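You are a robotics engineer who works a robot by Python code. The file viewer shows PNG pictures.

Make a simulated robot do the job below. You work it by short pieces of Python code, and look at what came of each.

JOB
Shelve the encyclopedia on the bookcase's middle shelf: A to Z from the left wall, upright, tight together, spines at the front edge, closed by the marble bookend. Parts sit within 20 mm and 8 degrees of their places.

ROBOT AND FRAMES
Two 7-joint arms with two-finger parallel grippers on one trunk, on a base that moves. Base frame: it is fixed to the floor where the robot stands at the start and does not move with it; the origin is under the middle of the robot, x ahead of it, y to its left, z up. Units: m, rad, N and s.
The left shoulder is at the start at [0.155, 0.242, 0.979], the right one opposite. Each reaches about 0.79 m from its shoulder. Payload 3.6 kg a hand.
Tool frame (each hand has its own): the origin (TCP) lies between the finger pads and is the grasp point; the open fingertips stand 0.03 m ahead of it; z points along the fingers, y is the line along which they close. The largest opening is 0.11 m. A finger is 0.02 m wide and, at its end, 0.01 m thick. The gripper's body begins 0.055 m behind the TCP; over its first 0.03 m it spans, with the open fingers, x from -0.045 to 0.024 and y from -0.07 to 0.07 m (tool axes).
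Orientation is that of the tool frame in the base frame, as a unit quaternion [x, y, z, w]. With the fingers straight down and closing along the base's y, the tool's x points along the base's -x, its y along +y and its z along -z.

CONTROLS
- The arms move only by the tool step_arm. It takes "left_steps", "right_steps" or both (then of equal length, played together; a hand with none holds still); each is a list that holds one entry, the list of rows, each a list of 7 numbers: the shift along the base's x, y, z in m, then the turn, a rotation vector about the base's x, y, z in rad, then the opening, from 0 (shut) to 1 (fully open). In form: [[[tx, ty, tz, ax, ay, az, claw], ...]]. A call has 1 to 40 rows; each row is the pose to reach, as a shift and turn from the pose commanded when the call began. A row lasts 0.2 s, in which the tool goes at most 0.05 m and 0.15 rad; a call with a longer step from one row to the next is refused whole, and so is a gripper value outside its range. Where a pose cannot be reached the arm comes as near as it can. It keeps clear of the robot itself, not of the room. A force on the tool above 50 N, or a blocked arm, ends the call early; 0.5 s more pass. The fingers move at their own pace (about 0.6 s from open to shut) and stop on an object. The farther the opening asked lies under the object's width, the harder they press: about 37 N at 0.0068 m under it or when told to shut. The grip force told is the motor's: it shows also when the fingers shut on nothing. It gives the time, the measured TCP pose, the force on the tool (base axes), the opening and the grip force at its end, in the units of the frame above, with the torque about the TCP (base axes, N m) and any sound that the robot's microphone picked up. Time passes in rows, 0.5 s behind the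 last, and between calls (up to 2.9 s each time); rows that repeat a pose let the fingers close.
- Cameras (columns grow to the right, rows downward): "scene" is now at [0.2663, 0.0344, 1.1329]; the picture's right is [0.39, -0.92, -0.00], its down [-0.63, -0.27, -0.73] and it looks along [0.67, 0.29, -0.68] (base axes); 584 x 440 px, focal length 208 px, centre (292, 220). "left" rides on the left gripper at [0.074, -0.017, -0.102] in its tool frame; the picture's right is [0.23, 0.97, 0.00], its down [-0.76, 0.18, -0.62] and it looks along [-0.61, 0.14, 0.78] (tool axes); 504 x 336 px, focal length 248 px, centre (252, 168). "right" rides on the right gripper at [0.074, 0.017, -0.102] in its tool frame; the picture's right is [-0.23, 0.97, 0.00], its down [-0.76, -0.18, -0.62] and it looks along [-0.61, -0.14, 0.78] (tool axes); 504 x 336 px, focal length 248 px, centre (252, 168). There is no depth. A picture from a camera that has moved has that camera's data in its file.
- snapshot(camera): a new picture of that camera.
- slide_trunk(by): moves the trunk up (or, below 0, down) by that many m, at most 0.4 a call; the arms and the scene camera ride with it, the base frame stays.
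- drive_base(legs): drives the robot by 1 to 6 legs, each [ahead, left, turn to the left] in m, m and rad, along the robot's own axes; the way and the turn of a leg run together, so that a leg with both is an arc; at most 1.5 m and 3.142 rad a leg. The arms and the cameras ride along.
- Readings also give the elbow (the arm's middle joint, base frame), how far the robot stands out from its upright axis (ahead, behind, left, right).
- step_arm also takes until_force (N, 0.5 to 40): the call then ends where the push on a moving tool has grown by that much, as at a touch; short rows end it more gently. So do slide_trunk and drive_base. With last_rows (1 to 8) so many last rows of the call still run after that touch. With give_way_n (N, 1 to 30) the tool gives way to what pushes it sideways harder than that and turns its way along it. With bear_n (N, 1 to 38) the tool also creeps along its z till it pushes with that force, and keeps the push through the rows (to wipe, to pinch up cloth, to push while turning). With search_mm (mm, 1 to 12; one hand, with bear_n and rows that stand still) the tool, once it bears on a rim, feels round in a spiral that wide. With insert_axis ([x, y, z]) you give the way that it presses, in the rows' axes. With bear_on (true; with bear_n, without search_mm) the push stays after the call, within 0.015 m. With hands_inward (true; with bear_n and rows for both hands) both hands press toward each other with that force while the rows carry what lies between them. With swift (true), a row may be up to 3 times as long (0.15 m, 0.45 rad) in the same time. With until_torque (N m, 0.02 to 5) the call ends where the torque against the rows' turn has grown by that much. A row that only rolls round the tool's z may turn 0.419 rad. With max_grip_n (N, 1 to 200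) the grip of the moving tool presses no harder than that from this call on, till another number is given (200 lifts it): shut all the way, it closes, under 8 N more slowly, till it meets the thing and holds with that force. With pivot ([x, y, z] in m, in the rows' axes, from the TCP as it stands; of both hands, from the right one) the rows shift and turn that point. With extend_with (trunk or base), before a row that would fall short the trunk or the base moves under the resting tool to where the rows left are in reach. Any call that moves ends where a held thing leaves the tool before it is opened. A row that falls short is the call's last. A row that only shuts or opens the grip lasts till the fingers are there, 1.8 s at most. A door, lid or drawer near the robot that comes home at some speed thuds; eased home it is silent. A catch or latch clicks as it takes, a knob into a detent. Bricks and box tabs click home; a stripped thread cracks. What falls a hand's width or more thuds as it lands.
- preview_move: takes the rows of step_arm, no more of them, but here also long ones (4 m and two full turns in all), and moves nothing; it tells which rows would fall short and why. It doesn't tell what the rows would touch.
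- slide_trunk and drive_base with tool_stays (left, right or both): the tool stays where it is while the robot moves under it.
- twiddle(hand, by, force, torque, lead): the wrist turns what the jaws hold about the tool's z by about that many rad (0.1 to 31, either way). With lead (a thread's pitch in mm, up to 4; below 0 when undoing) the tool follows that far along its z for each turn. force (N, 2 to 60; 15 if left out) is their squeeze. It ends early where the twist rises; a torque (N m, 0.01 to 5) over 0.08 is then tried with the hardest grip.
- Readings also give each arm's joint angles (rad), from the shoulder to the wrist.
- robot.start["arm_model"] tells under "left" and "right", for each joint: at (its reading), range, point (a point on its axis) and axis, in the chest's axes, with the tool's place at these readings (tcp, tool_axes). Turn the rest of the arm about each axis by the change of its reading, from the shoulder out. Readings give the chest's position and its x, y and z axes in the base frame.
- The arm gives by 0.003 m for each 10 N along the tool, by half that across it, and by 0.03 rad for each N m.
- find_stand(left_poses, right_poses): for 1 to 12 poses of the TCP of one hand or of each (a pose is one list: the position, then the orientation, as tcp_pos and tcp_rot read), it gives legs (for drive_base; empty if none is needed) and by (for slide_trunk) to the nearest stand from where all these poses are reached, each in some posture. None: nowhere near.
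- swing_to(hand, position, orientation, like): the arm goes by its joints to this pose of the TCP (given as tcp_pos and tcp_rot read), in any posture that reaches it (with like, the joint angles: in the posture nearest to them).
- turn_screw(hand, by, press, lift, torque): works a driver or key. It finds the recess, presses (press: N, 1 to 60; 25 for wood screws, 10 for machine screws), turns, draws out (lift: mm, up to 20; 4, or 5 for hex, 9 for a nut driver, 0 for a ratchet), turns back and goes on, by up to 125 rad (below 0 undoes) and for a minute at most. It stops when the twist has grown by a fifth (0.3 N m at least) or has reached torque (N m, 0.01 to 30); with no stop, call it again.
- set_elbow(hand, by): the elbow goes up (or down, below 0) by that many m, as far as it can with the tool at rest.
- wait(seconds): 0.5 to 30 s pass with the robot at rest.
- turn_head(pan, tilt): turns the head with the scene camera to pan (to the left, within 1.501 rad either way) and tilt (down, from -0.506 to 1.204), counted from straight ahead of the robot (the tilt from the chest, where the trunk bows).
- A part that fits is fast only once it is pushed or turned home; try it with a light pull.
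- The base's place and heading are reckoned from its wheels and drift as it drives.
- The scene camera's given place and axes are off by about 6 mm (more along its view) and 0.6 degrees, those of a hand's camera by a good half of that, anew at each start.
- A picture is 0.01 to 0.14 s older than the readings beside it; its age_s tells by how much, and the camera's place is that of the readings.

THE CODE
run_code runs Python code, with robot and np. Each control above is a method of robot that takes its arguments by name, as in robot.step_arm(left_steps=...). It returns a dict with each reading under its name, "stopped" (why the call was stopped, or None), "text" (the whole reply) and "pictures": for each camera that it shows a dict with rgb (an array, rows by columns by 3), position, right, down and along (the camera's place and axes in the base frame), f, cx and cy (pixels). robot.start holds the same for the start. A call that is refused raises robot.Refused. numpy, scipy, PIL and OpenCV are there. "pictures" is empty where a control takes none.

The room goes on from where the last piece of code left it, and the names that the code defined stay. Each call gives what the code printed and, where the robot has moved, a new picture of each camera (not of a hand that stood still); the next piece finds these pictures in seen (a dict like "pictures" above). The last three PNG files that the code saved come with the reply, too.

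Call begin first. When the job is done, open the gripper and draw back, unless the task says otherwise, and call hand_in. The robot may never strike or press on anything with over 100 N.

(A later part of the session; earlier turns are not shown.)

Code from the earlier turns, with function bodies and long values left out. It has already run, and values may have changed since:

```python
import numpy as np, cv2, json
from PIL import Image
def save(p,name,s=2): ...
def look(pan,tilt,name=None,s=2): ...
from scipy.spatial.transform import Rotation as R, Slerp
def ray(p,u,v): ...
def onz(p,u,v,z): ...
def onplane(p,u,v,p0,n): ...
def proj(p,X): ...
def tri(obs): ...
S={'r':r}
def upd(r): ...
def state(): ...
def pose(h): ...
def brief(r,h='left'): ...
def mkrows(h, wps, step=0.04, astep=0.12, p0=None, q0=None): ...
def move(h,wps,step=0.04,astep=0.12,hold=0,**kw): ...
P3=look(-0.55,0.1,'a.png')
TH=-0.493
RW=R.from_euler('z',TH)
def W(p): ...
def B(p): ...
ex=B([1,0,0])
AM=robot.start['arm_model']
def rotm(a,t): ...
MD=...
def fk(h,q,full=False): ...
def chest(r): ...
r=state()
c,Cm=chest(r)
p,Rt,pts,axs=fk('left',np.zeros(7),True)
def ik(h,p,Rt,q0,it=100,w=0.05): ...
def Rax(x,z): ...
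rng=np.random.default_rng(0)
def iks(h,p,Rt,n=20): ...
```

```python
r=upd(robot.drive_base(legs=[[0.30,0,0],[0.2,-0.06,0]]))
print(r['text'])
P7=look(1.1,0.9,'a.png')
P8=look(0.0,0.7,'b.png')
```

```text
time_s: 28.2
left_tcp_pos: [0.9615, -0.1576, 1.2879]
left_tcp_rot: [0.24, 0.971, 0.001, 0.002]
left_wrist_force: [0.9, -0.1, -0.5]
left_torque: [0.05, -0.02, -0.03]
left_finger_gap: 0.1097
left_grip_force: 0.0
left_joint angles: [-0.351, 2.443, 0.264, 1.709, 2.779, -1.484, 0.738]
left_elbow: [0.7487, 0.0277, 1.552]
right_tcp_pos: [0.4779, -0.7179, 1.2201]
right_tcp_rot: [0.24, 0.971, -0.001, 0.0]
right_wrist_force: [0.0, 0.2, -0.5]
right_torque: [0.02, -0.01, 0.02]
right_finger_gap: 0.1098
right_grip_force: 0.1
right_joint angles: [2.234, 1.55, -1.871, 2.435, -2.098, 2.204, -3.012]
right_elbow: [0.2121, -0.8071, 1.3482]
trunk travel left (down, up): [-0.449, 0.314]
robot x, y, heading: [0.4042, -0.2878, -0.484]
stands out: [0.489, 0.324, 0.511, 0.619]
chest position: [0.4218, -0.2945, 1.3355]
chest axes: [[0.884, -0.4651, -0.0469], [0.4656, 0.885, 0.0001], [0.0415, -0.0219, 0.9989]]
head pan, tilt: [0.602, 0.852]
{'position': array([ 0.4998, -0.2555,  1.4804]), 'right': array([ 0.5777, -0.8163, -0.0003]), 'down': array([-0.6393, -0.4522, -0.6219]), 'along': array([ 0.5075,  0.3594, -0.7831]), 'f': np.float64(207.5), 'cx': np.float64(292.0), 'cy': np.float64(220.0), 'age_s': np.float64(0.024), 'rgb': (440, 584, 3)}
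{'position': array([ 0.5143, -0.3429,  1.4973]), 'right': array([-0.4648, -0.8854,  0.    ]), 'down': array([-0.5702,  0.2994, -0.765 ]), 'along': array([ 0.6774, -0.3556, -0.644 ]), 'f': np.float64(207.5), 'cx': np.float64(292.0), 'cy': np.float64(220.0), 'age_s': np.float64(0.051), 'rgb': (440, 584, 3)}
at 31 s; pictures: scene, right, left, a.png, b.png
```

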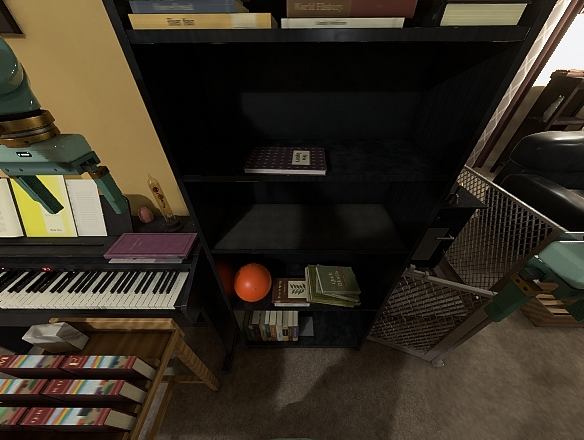

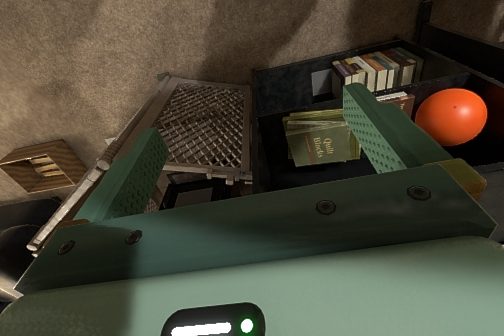

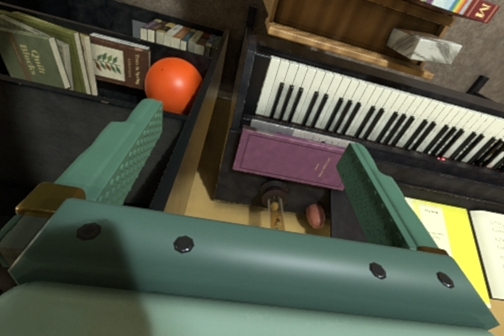

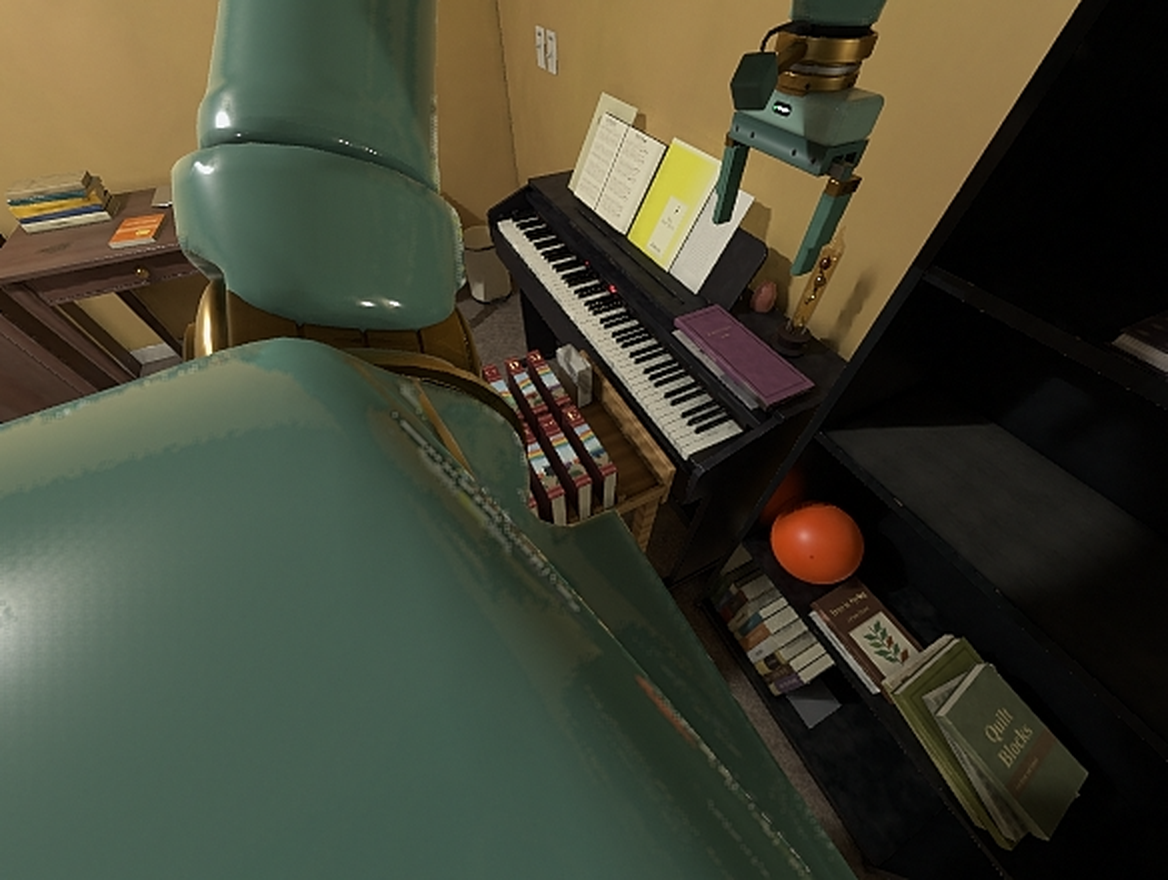

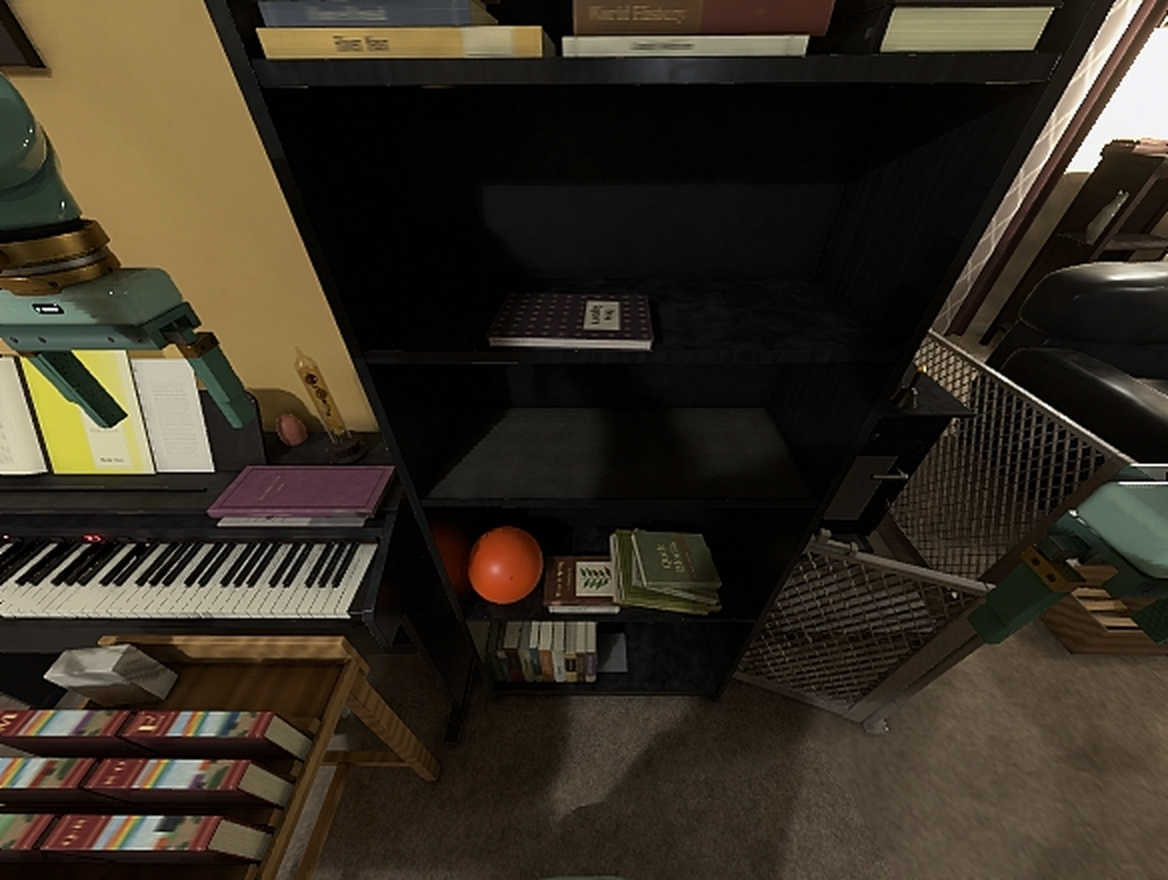

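```python
def RB(Rw): return RW*Rw
def poseW(h='left'):
    p,q=pose(h); return W(p),RW.inv()*q
def mv(wps,h='left',**kw):
    w=[(None if p is None else B(p),None if q is None else RW*q,g) for p,q,g in wps]
    return move(h,w,**kw)
def rep(h='left'):
    r=S['r'];p,q=poseW(h)
    print(f"t={r['time_s']} pW={p} x={q.as_matrix()[:,0]} z={q.as_matrix()[:,2]} F={W(r[h+'_wrist_force']).round(1)} T={W(r[h+'_torque']).round(2)} gap={r[h+'_finger_gap']} gf={r[h+'_grip_force']} q={np.round(r[h+'_joint angles'],2)} stop={r['stopped']}")
    known=('time_s','left_','right_','trunk travel','robot x','stands out','chest ','head pan')
    for l in r['text'].split('\n'):
        if l and not l.startswith(known): print('   !',l)
def qpose(h,q):
    c,Cm=chest(S['r']);p,Rt=fk(h,q);return c+Cm@p,R.from_matrix(Cm@Rt)
def ikW(h,pw,Rw,q0):
    c,Cm=chest(S['r']);return ik(h,Cm.T@(B(pw)-c),Cm.T@(RW*Rw).as_matrix(),q0)
def swing(h,pw,Rw,like):
    r=robot.swing_to(hand=h,position=list(map(float,B(pw))),orientation=list(map(float,(RW*Rw).as_quat())),like=list(map(float,like)))
    return upd(r)
state()
mv([([0.72,0.5,1.25],None,None)]);rep()
RP=Rax([0,1,0],[0,0,-1]); RS=Rax([0,0,1],[1,0,0])
q,e,mg=ikW('left',[0.72,0.52,1.15],RP,[1.3,1.2,-1.4,1.7,1.9,-1.55,-0.7]);print(q,e,mg)
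for qq in ([-0.3,0.45,0,2.0,0,0.5,0],[-0.3,0.45,0.3,2.0,0,0.5,0],[-0.3,0.45,-0.3,2.0,0,0.5,0]):
    p,Rr=qpose('right',qq);print(W(p),(RW.inv()*Rr).as_matrix()[:,[0,2]].T)
```

```text
t=33.7 pW=[0.7192 0.5002 1.2523] x=[-1.     -0.0084 -0.0034] z=[ 0.0034  0.0029 -1.    ] F=[ 0.2 -0.2 -0.4] T=[ 0.01  0.03 -0.03] gap=0.1097 gf=0.0 q=[ 0.81  2.16 -0.81  1.96  2.51 -1.75  0.48] stop=None
   ! left joints allow a turn about the tool's z of: [4.189, -3.142]
[ 1.0385  2.0115 -1.2012  1.9385  2.2102 -1.5939 -1.1538] 1.5467181160969733e-07 0.5541284958716131
[ 0.9133 -0.3391  1.1293] [[ 0.472  -0.0514 -0.8801]
 [ 0.8508  0.2882  0.4394]]
[ 0.9122 -0.4524  1.1882] [[ 0.5433 -0.2581 -0.7988]
 [ 0.8383  0.1164  0.5326]]
[ 0.8784 -0.2253  1.083 ] [[ 0.3416  0.1354 -0.93  ]
 [ 0.8077  0.4637  0.3642]]
at 34 s; pictures: scene, left
```

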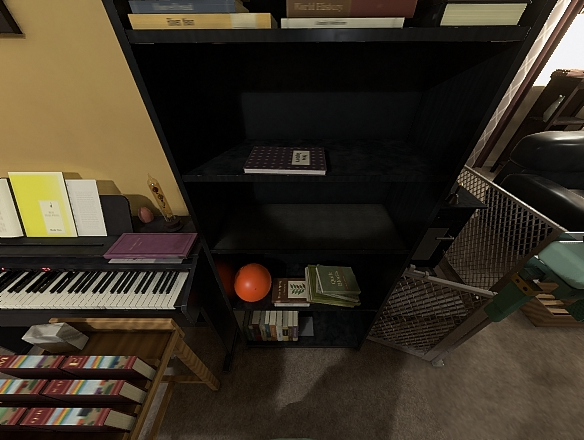

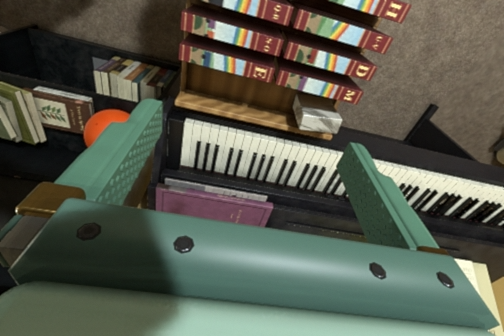

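```python
qq=[-0.65,0.4,0.35,2.05,0,0.4,0]
p,Rr=qpose('right',qq);print(W(p))
try:
    swing('right',W(p),RW.inv()*Rr,qq);rep('right')
except robot.Refused as e: print(e)
mv([([0.66,0.55,1.25],RP,None)]);rep()
upd(robot.slide_trunk(by=-0.15));rep();print(S['r']['text'])
```

```text
[ 0.8395 -0.4642  1.0769]
it found no way there; nothing moved
t=37.0 pW=[0.6608 0.5479 1.2484] x=[-0.0061  1.      0.    ] z=[ 0.  0. -1.] F=[ 0.5  0.1 -0.1] T=[-0.01 -0.02  0.  ] gap=0.1097 gf=0.0 q=[ 1.35  2.13 -1.12  1.87  2.53 -2.16 -1.03] stop=None
   ! left joints allow a turn about the tool's z of: [2.443, -4.887]
t=39.4 pW=[0.6597 0.55   1.0986] x=[-0.0061  1.      0.    ] z=[ 0.  0. -1.] F=[ 0.  -0.1  0. ] T=[ 0.01 -0.02 -0.01] gap=0.1097 gf=0.0 q=[ 1.03  2.39 -1.09  1.92  2.52 -1.66 -1.47] stop=None
   ! the right hand was carried 0.019 m aside
time_s: 39.4
left_tcp_pos: [0.8414, 0.1723, 1.0986]
left_tcp_rot: [0.857, 0.516, 0.0, 0.0]
left_wrist_force: [0.0, -0.1, 0.0]
left_torque: [0.0, -0.02, -0.01]
left_finger_gap: 0.1097
left_grip_force: 0.0
left_joint angles: [1.03, 2.389, -1.091, 1.916, 2.52, -1.66, -1.471]
left_elbow: [0.5551, 0.1723, 1.3286]
right_tcp_pos: [0.4956, -0.7259, 1.052]
right_tcp_rot: [0.241, 0.97, 0.009, -0.039]
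right_wrist_force: [0.8, 1.0, -0.1]
right_torque: [-0.01, -0.03, -0.01]
right_finger_gap: 0.1098
right_grip_force: 0.0
right_joint angles: [2.248, 1.566, -1.861, 2.459, -2.1, 2.213, -3.007]
right_elbow: [0.2397, -0.823, 1.1918]
trunk travel left (down, up): [-0.299, 0.464]
robot x, y, heading: [0.404, -0.2876, -0.482]
stands out: [0.354, 0.324, 0.709, 0.619]
chest position: [0.4523, -0.3098, 1.1879]
chest axes: [[0.8755, -0.4606, -0.1461], [0.4656, 0.885, -0.0002], [0.1294, -0.0678, 0.9893]]
head pan, tilt: [0.0, 0.7]
the right hand was carried 0.019 m aside
at 39 s; pictures: scene, right, left
```

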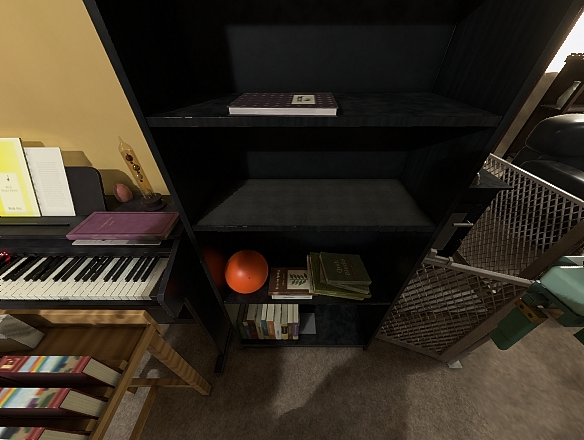

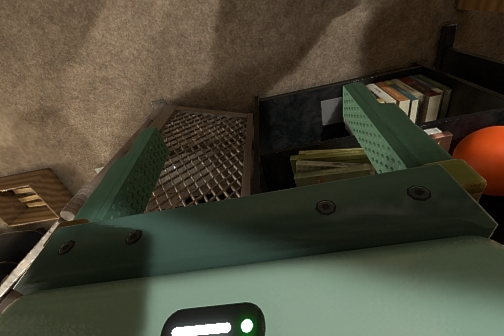

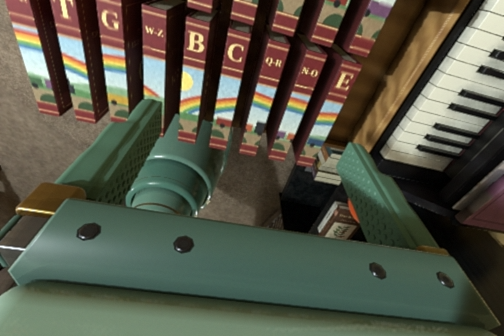

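```python
def tiltP(a): return R.from_euler('x',a)*RP
def snap(c='left'):
    return robot.snapshot(camera=c)['pictures'][c]
SV=[]
for P in ([0.48,0.60,1.02],[0.62,0.60,1.02],[0.78,0.60,1.02]):
    mv([(P,tiltP(0.35),None)],hold=1);rep()
    SV.append(snap())
for i,p in enumerate(SV): save(p,'abc'[i]+'.png',2)
```

```text
t=41.2 pW=[0.5249 0.5889 1.0371] x=[0.0012 0.965  0.2622] z=[ 0.0022  0.2622 -0.965 ] F=[0.4 0.  0.2] T=[0.04 0.02 0.02] gap=0.1097 gf=0.1 q=[ 2.31  2.56 -1.4   2.06  2.34 -2.83 -1.08] stop=None
   ! left hand out of reach, approached as far as the arm can: row 5 (row 5: joint 2, 6 at its end (1 is at the shoulder); short by 0.017 m and 0.035 rad)
   ! left joints allow a turn about the tool's z of: [1.92, -4.014]
t=42.3 pW=[0.6211 0.5966 1.0221] x=[-0.0005  0.9397  0.3421] z=[-0.0045  0.3421 -0.9396] F=[-0.3  0.6  0.4] T=[-0.01  0.02  0.  ] gap=0.1097 gf=0.1 q=[ 2.3   2.38 -1.64  2.08  1.97 -2.48 -1.1 ] stop=None
   ! left joints allow a turn about the tool's z of: [2.094, -4.363]
t=43.7 pW=[0.7818 0.6026 1.0204] x=[0.0024 0.9403 0.3404] z=[-0.005   0.3404 -0.9403] F=[-0.2 -0.1 -0.5] T=[-0.02  0.04 -0.02] gap=0.1097 gf=0.1 q=[ 2.3   1.9  -1.94  1.8   1.86 -2.19 -0.96] stop=None
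   ! left joints allow a turn about the tool's z of: [2.094, -4.014]
at 44 s; pictures: scene, left, a.png, b.png, c.png
```

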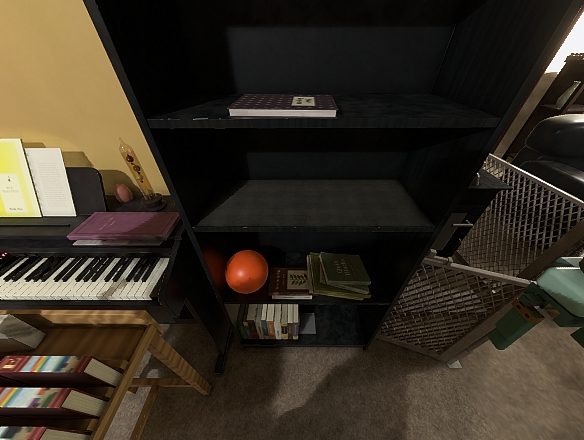

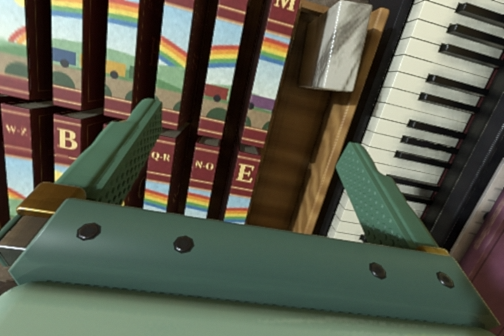

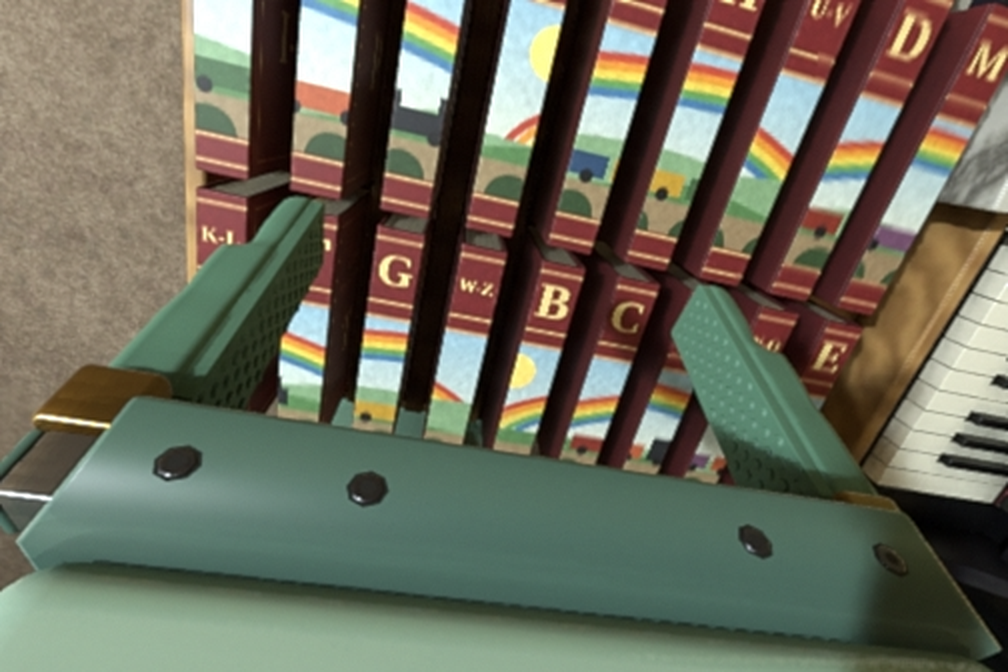

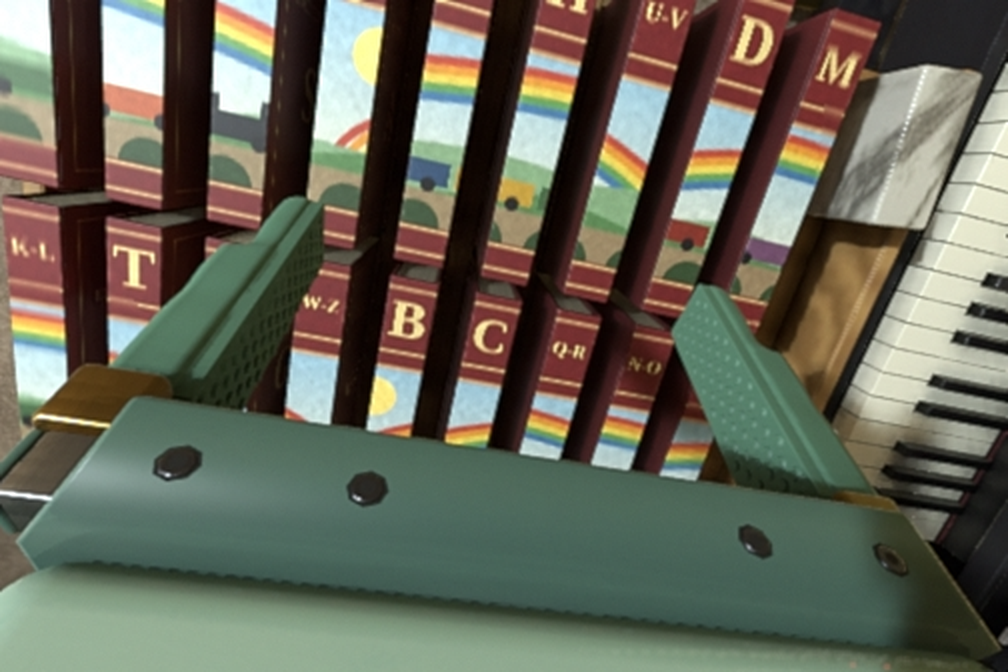

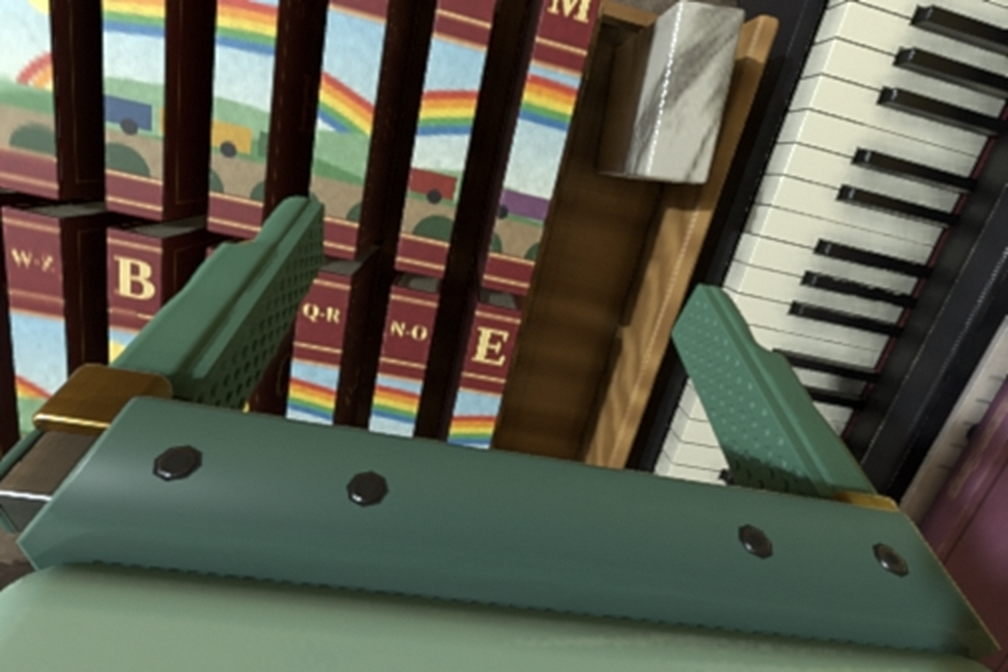

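```python
def t2(obs,s=2):
    X,e=tri([(p,u/s,v/s) for p,u,v in obs]);print(W(X),e);return W(X)
t2([(SV[0],553,303),(SV[1],408,320),(SV[2],135,277)])
t2([(SV[0],477,287),(SV[1],319,303),(SV[2],34,260)])
t2([(SV[0],826,358),(SV[2],490,347)])
t2([(SV[0],586,175),(SV[1],427,184),(SV[2],129,127)])
t2([(SV[0],662,192),(SV[1],512,203),(SV[2],228,149)])
t2([(SV[0],812,232),(SV[1],688,244),(SV[2],434,196)])
print('bookend')
t2([(SV[1],923,229),(SV[2],703,183)])
t2([(SV[1],980,72),(SV[2],744,10)])
t2([(SV[1],886,224),(SV[2],648,181)])
t2([(SV[1],926,66),(SV[2],679,2)])
def ortho(p,o,du,dv,nu,nv,res,gain=1.0,gamma=1.0):
    # o, du, dv in W; pixel (i,j) -> o+du*i*res+dv*j*res
    ii,jj=np.meshgrid(np.arange(nu),np.arange(nv))
    X=np.array(o)+ii[...,None]*res*np.array(du)+jj[...,None]*res*np.array(dv)
    uv=proj(p,B(X.reshape(-1,3))).reshape(nv,nu,2).astype(np.float32)-0.5
    im=cv2.remap(p['rgb'],uv[...,0],uv[...,1],cv2.INTER_CUBIC)
    if gamma!=1 or gain!=1: im=(255*np.clip(gain*(im/255.)**gamma,0,1)).astype(np.uint8)
    return np.ascontiguousarray(im)
def grid(im,o,du,dv,res,step=0.05,col=(0,255,255)):
    o=np.array(o);iu=int(np.argmax(np.abs(du)));iv=int(np.argmax(np.abs(dv)))
    H,Wd=im.shape[:2]
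    for ax,i,d,n in ((0,iu,du[iu],Wd),(1,iv,dv[iv],H)):
        a,b=sorted([o[i],o[i]+d*n*res])
        for k in range(int(np.ceil(a/step*5)),int(b/step*5)+1):
            v=k*step/5;px=int(round((v-o[i])/d/res));L=14 if k%5==0 else 6
            if ax==0:
                cv2.line(im,(px,0),(px,L),col,1)
                if k%5==0: cv2.putText(im,f'{v:.2f}',(px-16,28),0,0.45,col,1)
            else:
                cv2.line(im,(0,px),(L,px),col,1)
                if k%5==0: cv2.putText(im,f'{v:.2f}',(16,px+4),0,0.45,col,1)
    return im
def topview(p,z,x0=0.33,x1=0.95,y0=0.33,y1=0.78,res=0.0005,**kw):
    o=[x0,y1,z];im=ortho(p,o,[1,0,0],[0,-1,0],int((x1-x0)/res),int((y1-y0)/res),res,**kw)
    return grid(im,o,[1,0,0],[0,-1,0],res)
```

```text
[0.5854 0.5329 0.8379] [array([ 0.8, -0.8]), array([-1.1, -0.6]), array([0.4, 1.6])]
[0.5315 0.5333 0.8388] [array([ 0.2, -0.4]), array([-0.3, -0.3]), array([0.1, 0.7])]
[0.8014 0.5289 0.8332] [array([ 0.1, -0.6]), array([-0.1,  0.7])]
[0.5838 0.6173 0.8385] [array([ 0.6, -0.2]), array([-0.8, -0.8]), array([0.5, 1.2])]
[0.6345 0.6174 0.8382] [array([0.7, 0. ]), array([-0.9, -0.9]), array([0.5, 1. ])]
[0.7496 0.6154 0.8319] [array([ 2.4, -0.8]), array([-2.5, -0.6]), array([0.5, 1.7])]
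bookend
[0.9101 0.6589 0.8278] [array([ 0.4, -0.8]), array([-0.3,  0.9])]
[0.9021 0.7537 0.8246] [array([ 0.6, -0.8]), array([-0.4,  1. ])]
[0.8703 0.6536 0.842 ] [array([-0.3,  0.6]), array([ 0.1, -0.6])]
[0.8626 0.747  0.829 ] [array([ 0.5, -0.8]), array([-0.3,  1. ])]
at 44 s; pictures: none, as the robot has not moved
```

```python
upd(robot.set_elbow(hand='left',by=-0.15));rep();print(W(S['r']['left_elbow']))
def yawP(y,a): return R.from_euler('z',y)*tiltP(a)
for P,Rr in (([0.72,0.66,1.04],yawP(0,0.45)),([0.62,0.64,1.04],yawP(0.5,0.3)),([0.60,0.52,1.02],yawP(0.0,0.2)),([0.50,0.55,1.0],yawP(0.0,0.0))):
    mv([(P,Rr,None)],hold=2);rep();print(W(S['r']['left_elbow']))
    SV.append(snap())
Image.fromarray(np.vstack([np.hstack([SV[3]['rgb'],SV[4]['rgb']]),np.hstack([SV[5]['rgb'],SV[6]['rgb']])])).save('a.png')
```

```text
t=45.0 pW=[0.7819 0.6041 1.0191] x=[0.0021 0.9406 0.3395] z=[-0.0033  0.3395 -0.9406] F=[-0.4 -0.2  0. ] T=[ 0.    0.01 -0.03] gap=0.1097 gf=0.0 q=[ 2.96  2.06 -2.28  1.81  1.96 -2.73 -0.76] stop=None
   ! left hand out of reach, approached as far as the arm can: row 1
[0.5366 0.4705 1.0615]
t=46.2 pW=[0.7198 0.6585 1.0392] x=[0.0018 0.901  0.4339] z=[ 0.0082  0.4339 -0.9009] F=[-0.7 -0.5  0.2] T=[0.01 0.03 0.01] gap=0.1097 gf=0.1 q=[ 2.75  2.13 -1.97  1.78  1.71 -2.54 -1.14] stop=None
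   ! left joints allow a turn about the tool's z of: [1.92, -4.189]
[0.4995 0.4606 1.059 ]
t=48.1 pW=[0.6168 0.6387 1.0409] x=[-0.4554  0.8376  0.3018] z=[-0.1485  0.2628 -0.9534] F=[0.  0.1 0.5] T=[ 0.01 -0.02  0.01] gap=0.1097 gf=0.0 q=[ 2.04  2.21 -1.54  1.82  2.08 -2.46 -0.65] stop=None
   ! left joints allow a turn about the tool's z of: [2.618, -4.014]
[0.4073 0.4467 1.133 ]
t=49.6 pW=[0.603  0.5213 1.0215] x=[-0.001   0.9804  0.1969] z=[ 0.0041  0.1969 -0.9804] F=[-0.3 -0.4  0.6] T=[-0.    0.01  0.  ] gap=0.1097 gf=0.0 q=[ 2.06  2.49 -1.54  2.28  2.22 -2.39 -0.96] stop=None
   ! left joints allow a turn about the tool's z of: [2.269, -4.363]
[0.3444 0.3924 1.1076]
t=50.8 pW=[0.5663 0.5308 1.0147] x=[0.0007 0.9918 0.128 ] z=[-0.0001  0.128  -0.9918] F=[ 0.4  0.1 -0.2] T=[ 0.01 -0.03  0.01] gap=0.1097 gf=0.1 q=[ 2.25  2.56 -1.52  2.2   2.51 -2.81 -0.82] stop=None
   ! left hand out of reach, approached as far as the arm can: row 2 (row 2: joint 2, 6 at its end (1 is at the shoulder); short by 0.034 m and 0.07 rad)
   ! left joints allow a turn about the tool's z of: [2.094, -4.014]
[0.3488 0.3743 1.0621]
at 51 s; pictures: scene, left, a.png
```

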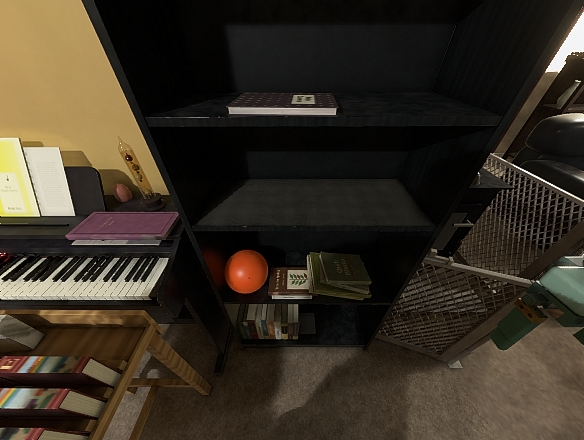

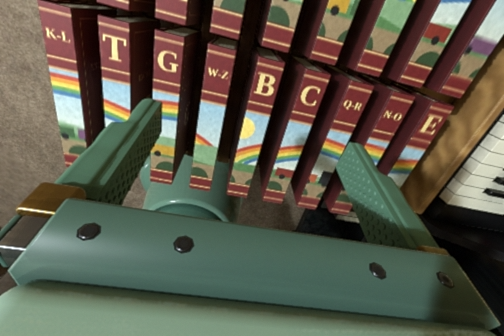

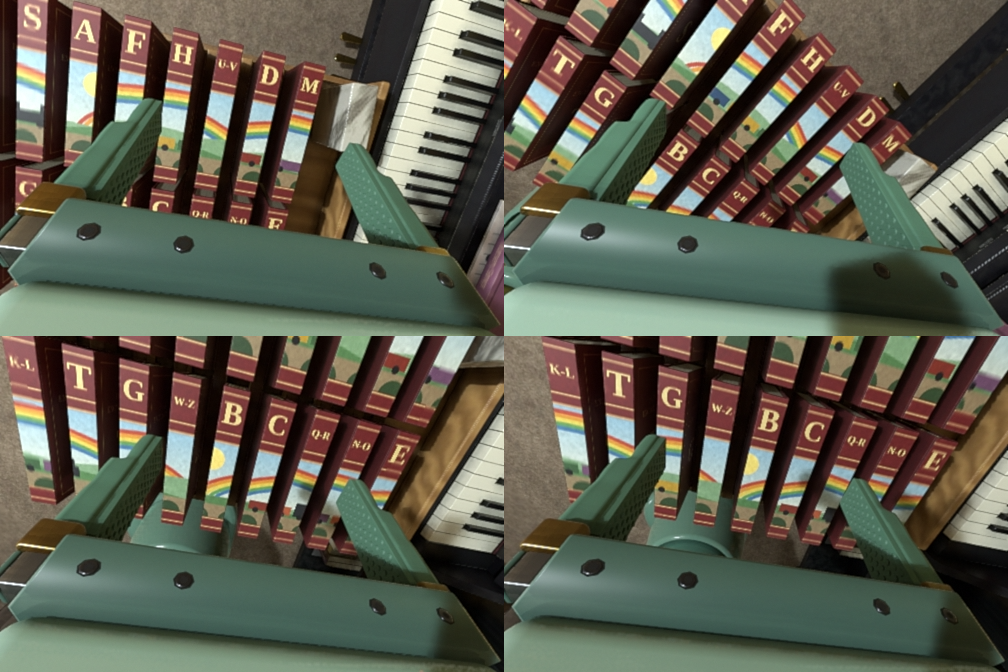

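```python
from scipy.optimize import least_squares
GM=np.zeros((336,504),np.uint8)  # usable part of the left picture with open fingers
cv2.fillPoly(GM,[np.array([(0,0),(503,0),(503,305),(450,243),(425,238),(395,175),(362,138),(340,140),(331,162),(360,236),(128,200),(166,135),(166,96),(140,94),(100,120),(50,178),(14,180),(0,215)])],255)
def camM(p): return np.array([p['right'],p['down'],p['along']]).T
def corr(p,c):
    q=dict(p);M=R.from_matrix(camM(p)).as_matrix();M2=M@R.from_rotvec(c[:3]).as_matrix()
    q['position']=np.array(p['position'])+M@np.array(c[3:6]);q['right'],q['down'],q['along']=M2.T
    if len(c)>6:q['f']=p['f']*(1+c[6])
    return q
def orth_m(p,o,du,dv,nu,nv,res,mask=None):
    ii,jj=np.meshgrid(np.arange(nu),np.arange(nv))
    X=np.array(o)+ii[...,None]*res*np.array(du)+jj[...,None]*res*np.array(dv)
    uv=proj(p,B(X.reshape(-1,3))).reshape(nv,nu,2).astype(np.float32)-0.5
    im=cv2.remap(p['rgb'],uv[...,0],uv[...,1],cv2.INTER_CUBIC)
    if mask is None: mask=np.full(p['rgb'].shape[:2],255,np.uint8)
    m=cv2.remap(mask,uv[...,0],uv[...,1],cv2.INTER_NEAREST)
    return im,m
def ncc(a,b,x,y,hw,sr,mb=None):
    H,Wd=b.shape[:2]
    if x-hw-sr<0 or y-hw-sr<0 or x+hw+sr>=Wd or y+hw+sr>=H: return None
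    t=a[y-hw:y+hw+1,x-hw:x+hw+1];s=b[y-hw-sr:y+hw+sr+1,x-hw-sr:x+hw+sr+1]
    c=cv2.matchTemplate(s,t,cv2.TM_CCOEFF_NORMED);j,i=np.unravel_index(c.argmax(),c.shape)
    if i in (0,2*sr) or j in (0,2*sr): return None
    if mb is not None and mb[y+j-sr-hw:y+j-sr+hw+1,x+i-sr-hw:x+i-sr+hw+1].min()==0: return None
    dx=0.5*(c[j,i-1]-c[j,i+1])/(c[j,i-1]-2*c[j,i]+c[j,i+1]);dy=0.5*(c[j-1,i]-c[j+1,i])/(c[j-1,i]-2*c[j,i]+c[j+1,i])
    return i-sr+dx,j-sr+dy,c[j,i]
def tracks(views,o,du,dv,nu,nv,res,mask,hw=14,sr=14,thr=0.93,masks=None):
    O=[orth_m(p,o,du,dv,nu,nv,res,mask if masks is None else masks[k]) for k,p in enumerate(views)]
    T=[];used=np.zeros((nv,nu),np.uint8)
    for a,(ia,ma) in enumerate(O):
        g=cv2.cvtColor(ia,cv2.COLOR_RGB2GRAY)
        bright=cv2.erode((ia.max(2)>60).astype(np.uint8)*255,np.ones((17,17)))
        mm=cv2.erode(ma,np.ones((2*hw+3,2*hw+3)))&bright&~used
        f=cv2.goodFeaturesToTrack(g,120,0.05,16,mask=mm,blockSize=13)
        if f is None: continue
        for x,y in f[:,0].astype(int):
            tr=[(a,x,y)]
            for b,(ib,mb) in enumerate(O):
                if b==a: continue
                m=ncc(ia,ib,x,y,hw,sr,mb)
                if m and m[2]>thr: tr.append((b,x+m[0],y+m[1]))
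            if len(tr)>=3:
                cv2.circle(used,(int(x),int(y)),12,255,-1)
                T.append([(k,*proj(views[k],B(np.array(o)+xx*res*np.array(du)+yy*res*np.array(dv)))) for k,xx,yy in tr])
    return T
T=tracks(SV,[0.33,0.78,0.838],[1,0,0],[0,-1,0],1000,900,0.0005,GM)
print(len(T),sum(map(len,T)))
def ba_res(c,views,T,ret=False):
    V=[corr(p,c) for p in views];out=[];Xs=[]
    for tr in T:
        X,_=tri([(V[k],u,v) for k,u,v in tr]);Xs.append(W(X))
        for k,u,v in tr: out+=list(proj(V[k],X)-[u,v])
    if ret: return np.array(out),np.array(Xs)
    return np.r_[out,np.array(c[:3])/0.006,np.array(c[3:6])/0.004]
e0,X0=ba_res(np.zeros(6),SV,T,True);print(np.median(np.abs(e0)),e0.std(),np.median(X0[:,2]),X0[:,2].std())
sol=least_squares(ba_res,np.zeros(6),args=(SV,T),loss='soft_l1',f_scale=0.4,x_scale=0.003)
e1,X1=ba_res(sol.x,SV,T,True);print(sol.x,np.median(np.abs(e1)),e1.std(),np.median(X1[:,2]),X1[:,2].std())
print(np.sqrt(np.diag(np.linalg.inv(sol.jac.T@sol.jac)))*e1.std())
```

```text
223 941
0.6093456010674174 0.6969810268779835 0.8372320763516794 0.0021264568577799674
[-0.0021  0.0107 -0.0042 -0.0063 -0.0061  0.0067] 0.24372368207809814 0.5277787583036699 0.8281048552904491 0.002672984071447118
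[0.0014 0.0011 0.0006 0.0004 0.0006 0.0005]
at 51 s; pictures: none, as the robot has not moved
```

```python
mv([([0.72,0.52,1.08],RP,None)]);rep()
upd(robot.drive_base(legs=[[-0.25,0.03,0]]));rep()
def baseW():
    x,y,h=S['r']['robot x, y, heading'];return np.r_[W([x,y,0])[:2],h-TH]
print(baseW())
q,e,mg=ikW('left',[0.55,0.52,1.02],RP,[1.3,1.2,-1.4,1.7,1.9,-1.55,-0.7]);print(q,e,mg)
mv([([0.55,0.52,1.02],RP,None)]);rep();print(W(S['r']['left_elbow']))
```

```text
t=52.1 pW=[0.7184 0.5201 1.078 ] x=[-0.0061  1.     -0.0024] z=[-0.0038 -0.0024 -1.    ] F=[ 0.4 -0.5 -0.7] T=[-0.02 -0.    0.01] gap=0.1097 gf=0.0 q=[ 1.74  2.04 -1.31  1.97  2.54 -2.34 -0.77] stop=None
   ! left joints allow a turn about the tool's z of: [2.618, -4.887]
t=54.0 pW=[0.476  0.5452 1.079 ] x=[0.0028 1.     0.0038] z=[-0.0024  0.0038 -1.    ] F=[0.  0.4 0. ] T=[0.03 0.06 0.  ] gap=0.1097 gf=0.2 q=[ 1.75  2.04 -1.31  1.97  2.54 -2.33 -0.77] stop=None
[ 0.2462 -0.0319  0.002 ]
[ 1.0026  1.921  -0.9789  1.9321  2.2644 -1.6849 -0.9952] 2.532408031954281e-07 0.5811749441948415
t=55.1 pW=[0.5485 0.5209 1.0196] x=[0.0028 1.     0.0038] z=[-0.0024  0.0038 -1.    ] F=[-0.8 -0.1  0.3] T=[ 0.   -0.02 -0.01] gap=0.1097 gf=0.1 q=[ 1.77  1.84 -1.53  1.94  2.27 -2.04 -0.8 ] stop=None
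   ! left joints allow a turn about the tool's z of: [2.269, -4.014]
[0.2607 0.5211 1.1841]
at 55 s; pictures: scene, right, left
```

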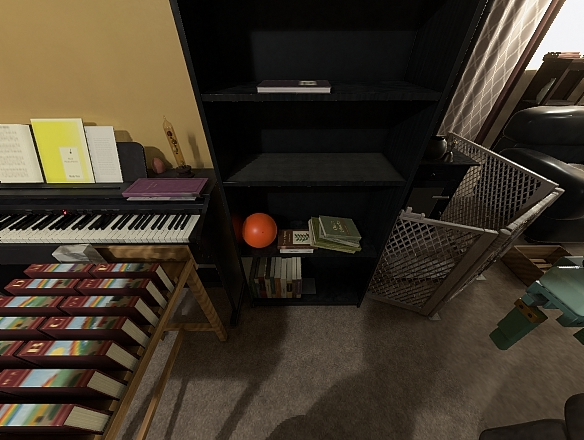

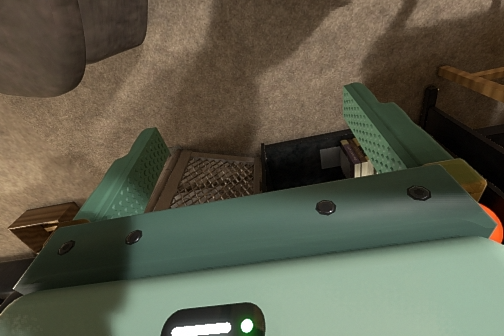

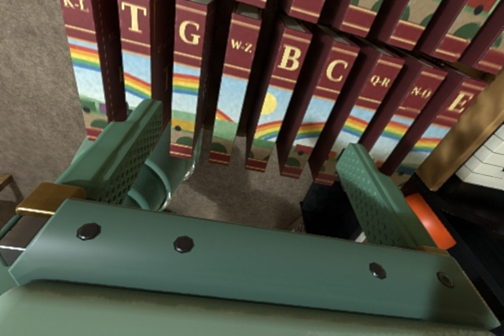

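```python
CV=[];CR=[]
L=[([0.55,0.53,0.95],yawP(0,0)),([0.47,0.53,0.95],yawP(0,0.1)),([0.47,0.64,0.98],yawP(0,0.35)),([0.58,0.66,0.98],yawP(0,0.35)),([0.55,0.60,1.06],yawP(0,0.4)),
   ([0.52,0.58,1.0],yawP(0.7,0.2)),([0.50,0.52,1.0],yawP(1.4,0.1)),([0.55,0.55,0.95],yawP(1.4,0.0)),([0.60,0.58,1.0],yawP(0.3,0.2)),([0.64,0.55,1.0],yawP(-0.6,0.15)),([0.70,0.53,0.96],yawP(0,0.1)),([0.55,0.50,1.0],yawP(0,0.3))]
for P,Rr in L:
    mv([(P,Rr,None)],hold=2);state();rep()
    CV.append(snap());CR.append(S['r'])
Image.fromarray(np.vstack([np.hstack([CV[3*j+i]['rgb'][:250] for i in range(3)]) for j in range(4)])).save('a.png')
```

```text
t=56.6 pW=[0.5508 0.5322 0.9498] x=[-0.0061  0.9999 -0.0086] z=[ 0.0066 -0.0085 -0.9999] F=[-0.6 -0.2 -0.6] T=[ 0.01  0.   -0.01] gap=0.1097 gf=0.0 q=[ 1.77  1.84 -1.75  1.88  2.06 -1.74 -0.98] stop=None
t=58.4 pW=[0.4686 0.5297 0.9511] x=[0.0008 0.9947 0.1031] z=[-0.0011  0.1031 -0.9947] F=[-0.5  0.2  0.5] T=[-0.01 -0.03  0.03] gap=0.1097 gf=0.0 q=[ 1.77  2.12 -1.74  2.15  1.93 -1.78 -0.97] stop=None
t=60.2 pW=[0.47   0.6428 0.9808] x=[0.0022 0.9412 0.3379] z=[-0.0043  0.3379 -0.9412] F=[-0.2 -0.5 -0.1] T=[0.01 0.   0.02] gap=0.1097 gf=0.0 q=[ 1.84  2.07 -1.71  1.88  1.73 -1.81 -1.17] stop=None
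t=61.8 pW=[0.5824 0.6575 0.9781] x=[-0.0009  0.9396  0.3423] z=[ 0.0073  0.3423 -0.9396] F=[-0.6  0.7  0.4] T=[ 0.04 -0.    0.  ] gap=0.1097 gf=0.0 q=[ 1.81  1.71 -1.72  1.57  1.75 -1.75 -1.14] stop=None
t=63.6 pW=[0.5483 0.6003 1.0606] x=[0.0045 0.9192 0.3937] z=[-0.0011  0.3937 -0.9192] F=[-0.  -0.4  0. ] T=[-0.04 -0.02 -0.01] gap=0.1097 gf=0.2 q=[ 1.85  1.83 -1.5   1.91  1.99 -2.24 -0.78] stop=None
t=66.0 pW=[0.5183 0.579  0.9999] x=[-0.6322  0.7491  0.1979] z=[-0.127   0.1518 -0.9802] F=[ 0.2 -0.7 -0.1] T=[-0.    0.02 -0.01] gap=0.1097 gf=0.2 q=[ 1.73  1.86 -1.57  1.85  2.14 -2.11 -0.17] stop=None
t=68.5 pW=[0.5016 0.5196 1.0011] x=[-0.9804  0.1686  0.1023] z=[-0.1014  0.0138 -0.9947] F=[-0.2 -0.5  0.3] T=[ 0.    0.01 -0.01] gap=0.1097 gf=0.0 q=[ 1.6   1.95 -1.47  2.02  2.27 -2.02  0.58] stop=None
t=70.3 pW=[0.5456 0.5472 0.9497] x=[-0.9858  0.168  -0.0031] z=[ 0.0036  0.0026 -1.    ] F=[-0.   0.7 -0.2] T=[-0.03 -0.03  0.  ] gap=0.1097 gf=0.0 q=[ 1.7   1.84 -1.7   1.84  2.05 -1.71  0.36] stop=None
t=73.5 pW=[0.6039 0.5815 1.0006] x=[-0.2901  0.9358  0.2004] z=[-0.0616  0.1907 -0.9797] F=[-0.2 -0.3  0.2] T=[-0.    0.01  0.02] gap=0.1097 gf=0.0 q=[ 1.7   1.63 -1.55  1.66  2.05 -2.01 -0.59] stop=None
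t=76.7 pW=[0.6398 0.5495 1.0004] x=[0.5598 0.815  0.1495] z=[ 0.0858  0.1224 -0.9888] F=[ 0.1 -0.2 -0.3] T=[ 0.01  0.   -0.02] gap=0.1097 gf=0.1 q=[ 1.67  1.61 -1.52  1.7   2.01 -1.82 -1.52] stop=None
t=78.9 pW=[0.6991 0.5309 0.9592] x=[-0.0036  0.9951  0.0987] z=[-0.0017  0.0987 -0.9951] F=[ 0.   0.6 -0.4] T=[0.01 0.   0.01] gap=0.1097 gf=0.1 q=[ 1.6   1.36 -1.54  1.44  2.02 -1.8  -0.91] stop=None
t=80.9 pW=[0.5516 0.4992 0.9984] x=[0.0016 0.9556 0.2947] z=[-0.0033  0.2947 -0.9556] F=[0.  0.1 0.5] T=[0.04 0.02 0.02] gap=0.1097 gf=0.1 q=[ 1.59  1.81 -1.47  2.18  1.97 -2.01 -0.54] stop=None
at 81 s; pictures: scene, left, a.png
```

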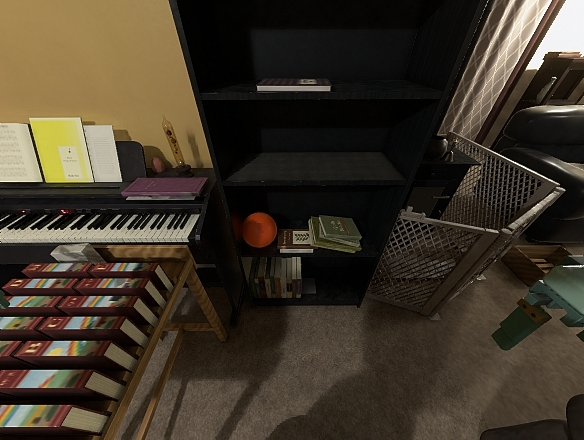

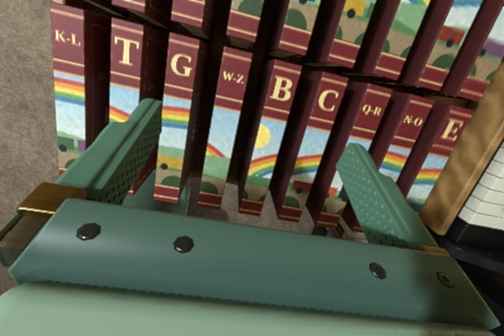

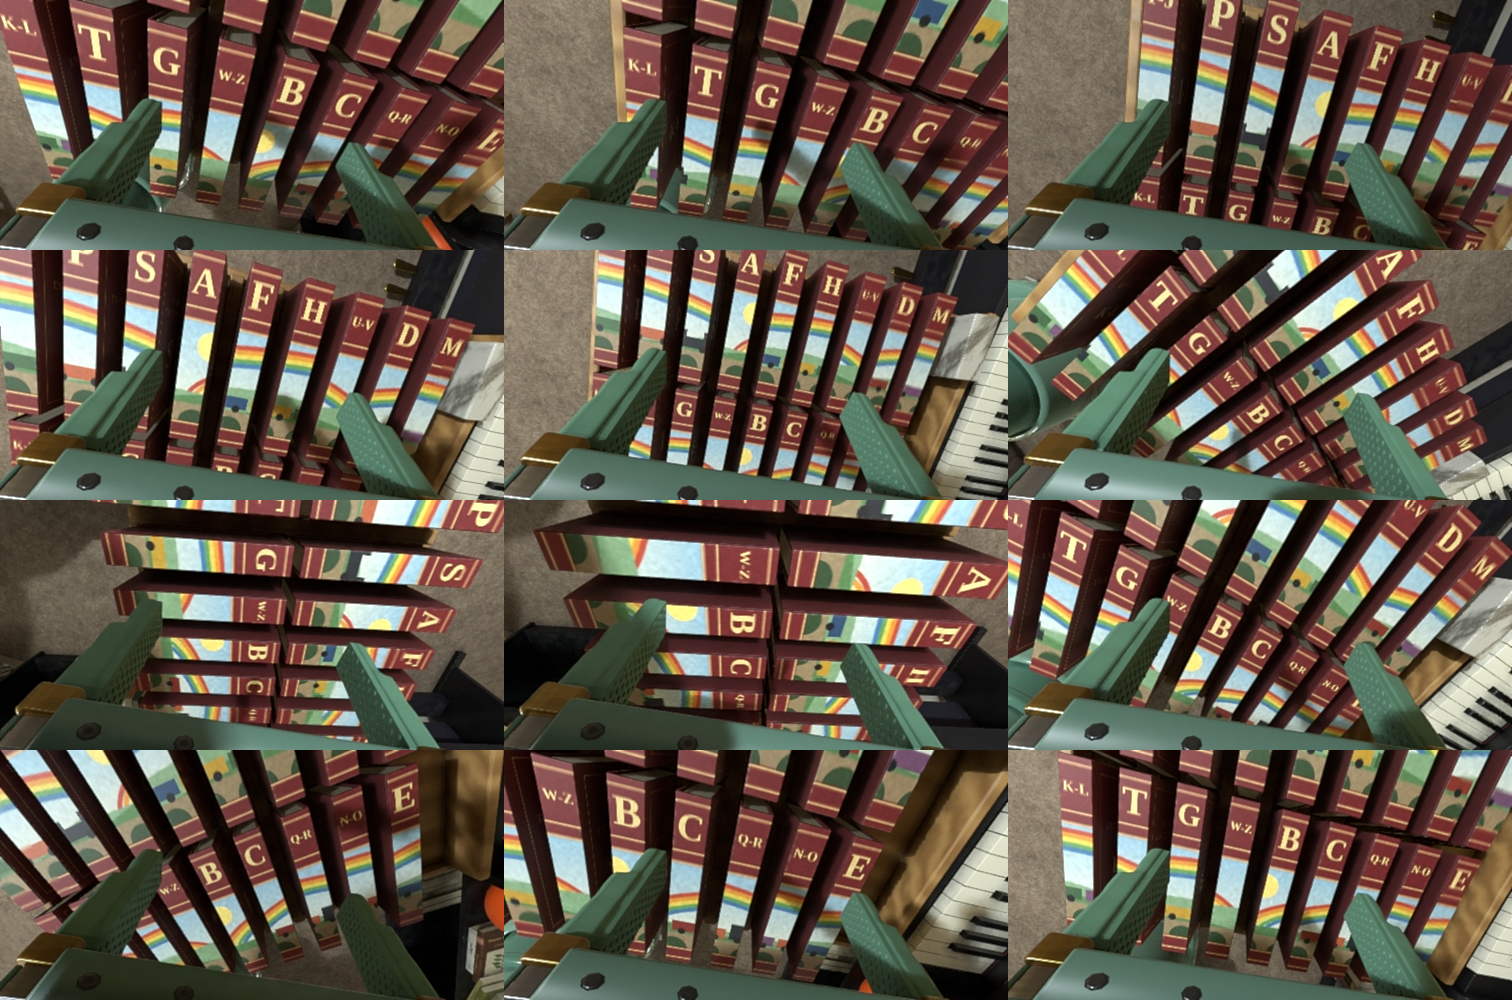

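```python
T=tracks(CV,[0.33,0.78,0.836],[1,0,0],[0,-1,0],1000,900,0.0005,GM,hw=16,sr=16,thr=0.94)
print(len(T),sum(map(len,T)))
def mkobs(T):
    k=np.array([o[0] for tr in T for o in tr]);uv=np.array([o[1:] for tr in T for o in tr]);ti=np.array([i for i,tr in enumerate(T) for o in tr]);return k,uv,ti
def ba2(c,views,obs,ret=False,prior=True):
    k,uv,ti=obs;c=np.r_[c,np.zeros(8-len(c))]
    V=[corr(p,c[:7]) for p in views]
    Ms=np.array([camM(p) for p in V])[k];Os=np.array([p['position'] for p in V])[k];f=V[0]['f']
    xy=(uv-[V[0]['cx'],V[0]['cy']])/f;xy=xy*(1+c[7]*(xy**2).sum(1,keepdims=True))
    d=np.einsum('nij,nj->ni',Ms,np.c_[xy,np.ones(len(xy))]);d/=np.linalg.norm(d,axis=1,keepdims=True)
    Mm=np.eye(3)-d[:,:,None]*d[:,None,:];n=ti.max()+1
    A=np.zeros((n,3,3));b=np.zeros((n,3));np.add.at(A,ti,Mm);np.add.at(b,ti,np.einsum('nij,nj->ni',Mm,Os))
    X=np.linalg.solve(A,b[...,None])[...,0]
    pc=np.einsum('nji,nj->ni',Ms,X[ti]-Os);e=(pc[:,:2]/pc[:,2:]-xy)*f
    if ret: return e,W(X)
    return np.r_[e.ravel(),c[:3]/0.01,c[3:6]/0.006]
obs=mkobs(T)
e0,X0=ba2(np.zeros(6),CV,obs,True);print(np.median(np.abs(e0)),e0.std(),np.median(X0[:,2]),X0[:,2].std())
for n in (6,7,8):
    sol=least_squares(ba2,np.zeros(n),args=(CV,obs),loss='soft_l1',f_scale=0.3,x_scale=0.003)
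    e1,X1=ba2(sol.x,CV,obs,True);print(n,sol.x,np.median(np.abs(e1)),e1.std(),np.median(X1[:,2]),X1[:,2].std())
    print('  ',[np.round(np.median(e1[obs[0]==k],0),1) for k in range(len(CV))])
    if n==6: C6=sol.x;X6=X1
print(CV[0]['f'])
```

```text
365 1928
0.9671400227726843 1.259618708756263 0.8416131466134166 0.003108099920328042
6 [-0.0032  0.0104 -0.0016 -0.006  -0.0049  0.001 ] 0.33446124378078285 0.5605717777025081 0.835805659697767 0.0022076976449308837
   [array([-0.8,  0. ]), array([-0.7, -0.3]), array([-0.2,  0.4]), array([-0.4, -0.3]), array([0.7, 0.1]), array([-0.5,  0.1]), array([-0.5, -0.2]), array([1.1, 0. ]), array([0.3, 0.1]), array([-0.3, -0. ]), array([-0.1,  0.6]), array([ 0.6, -0.5])]
7 [-0.0033  0.0108 -0.0016 -0.0061 -0.0051  0.0001  0.0053] 0.34001843713038304 0.5575116139201582 0.8353530324279299 0.002177913868777993
   [array([-0.7, -0. ]), array([-0.7, -0.3]), array([-0.3,  0.5]), array([-0.4, -0.3]), array([0.6, 0.1]), array([-0.5,  0.1]), array([-0.5, -0.2]), array([1.1, 0. ]), array([0.2, 0.1]), array([-0.3, -0. ]), array([-0.1,  0.5]), array([ 0.6, -0.5])]
8 [-0.0019  0.0118 -0.0015 -0.0064 -0.0047 -0.0017  0.0091 -0.0073] 0.3364416210986948 0.5490693968426079 0.835296000856351 0.002131914641381297
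   [array([-0.7,  0. ]), array([-0.8, -0.3]), array([-0.2,  0.5]), array([-0.5, -0.3]), array([0.6, 0.1]), array([-0.5,  0.1]), array([-0.5, -0.1]), array([1.2, 0. ]), array([0.2, 0.1]), array([-0.3,  0. ]), array([-0.1,  0.5]), array([ 0.6, -0.5])]
247.7
at 81 s; pictures: none, as the robot has not moved
```

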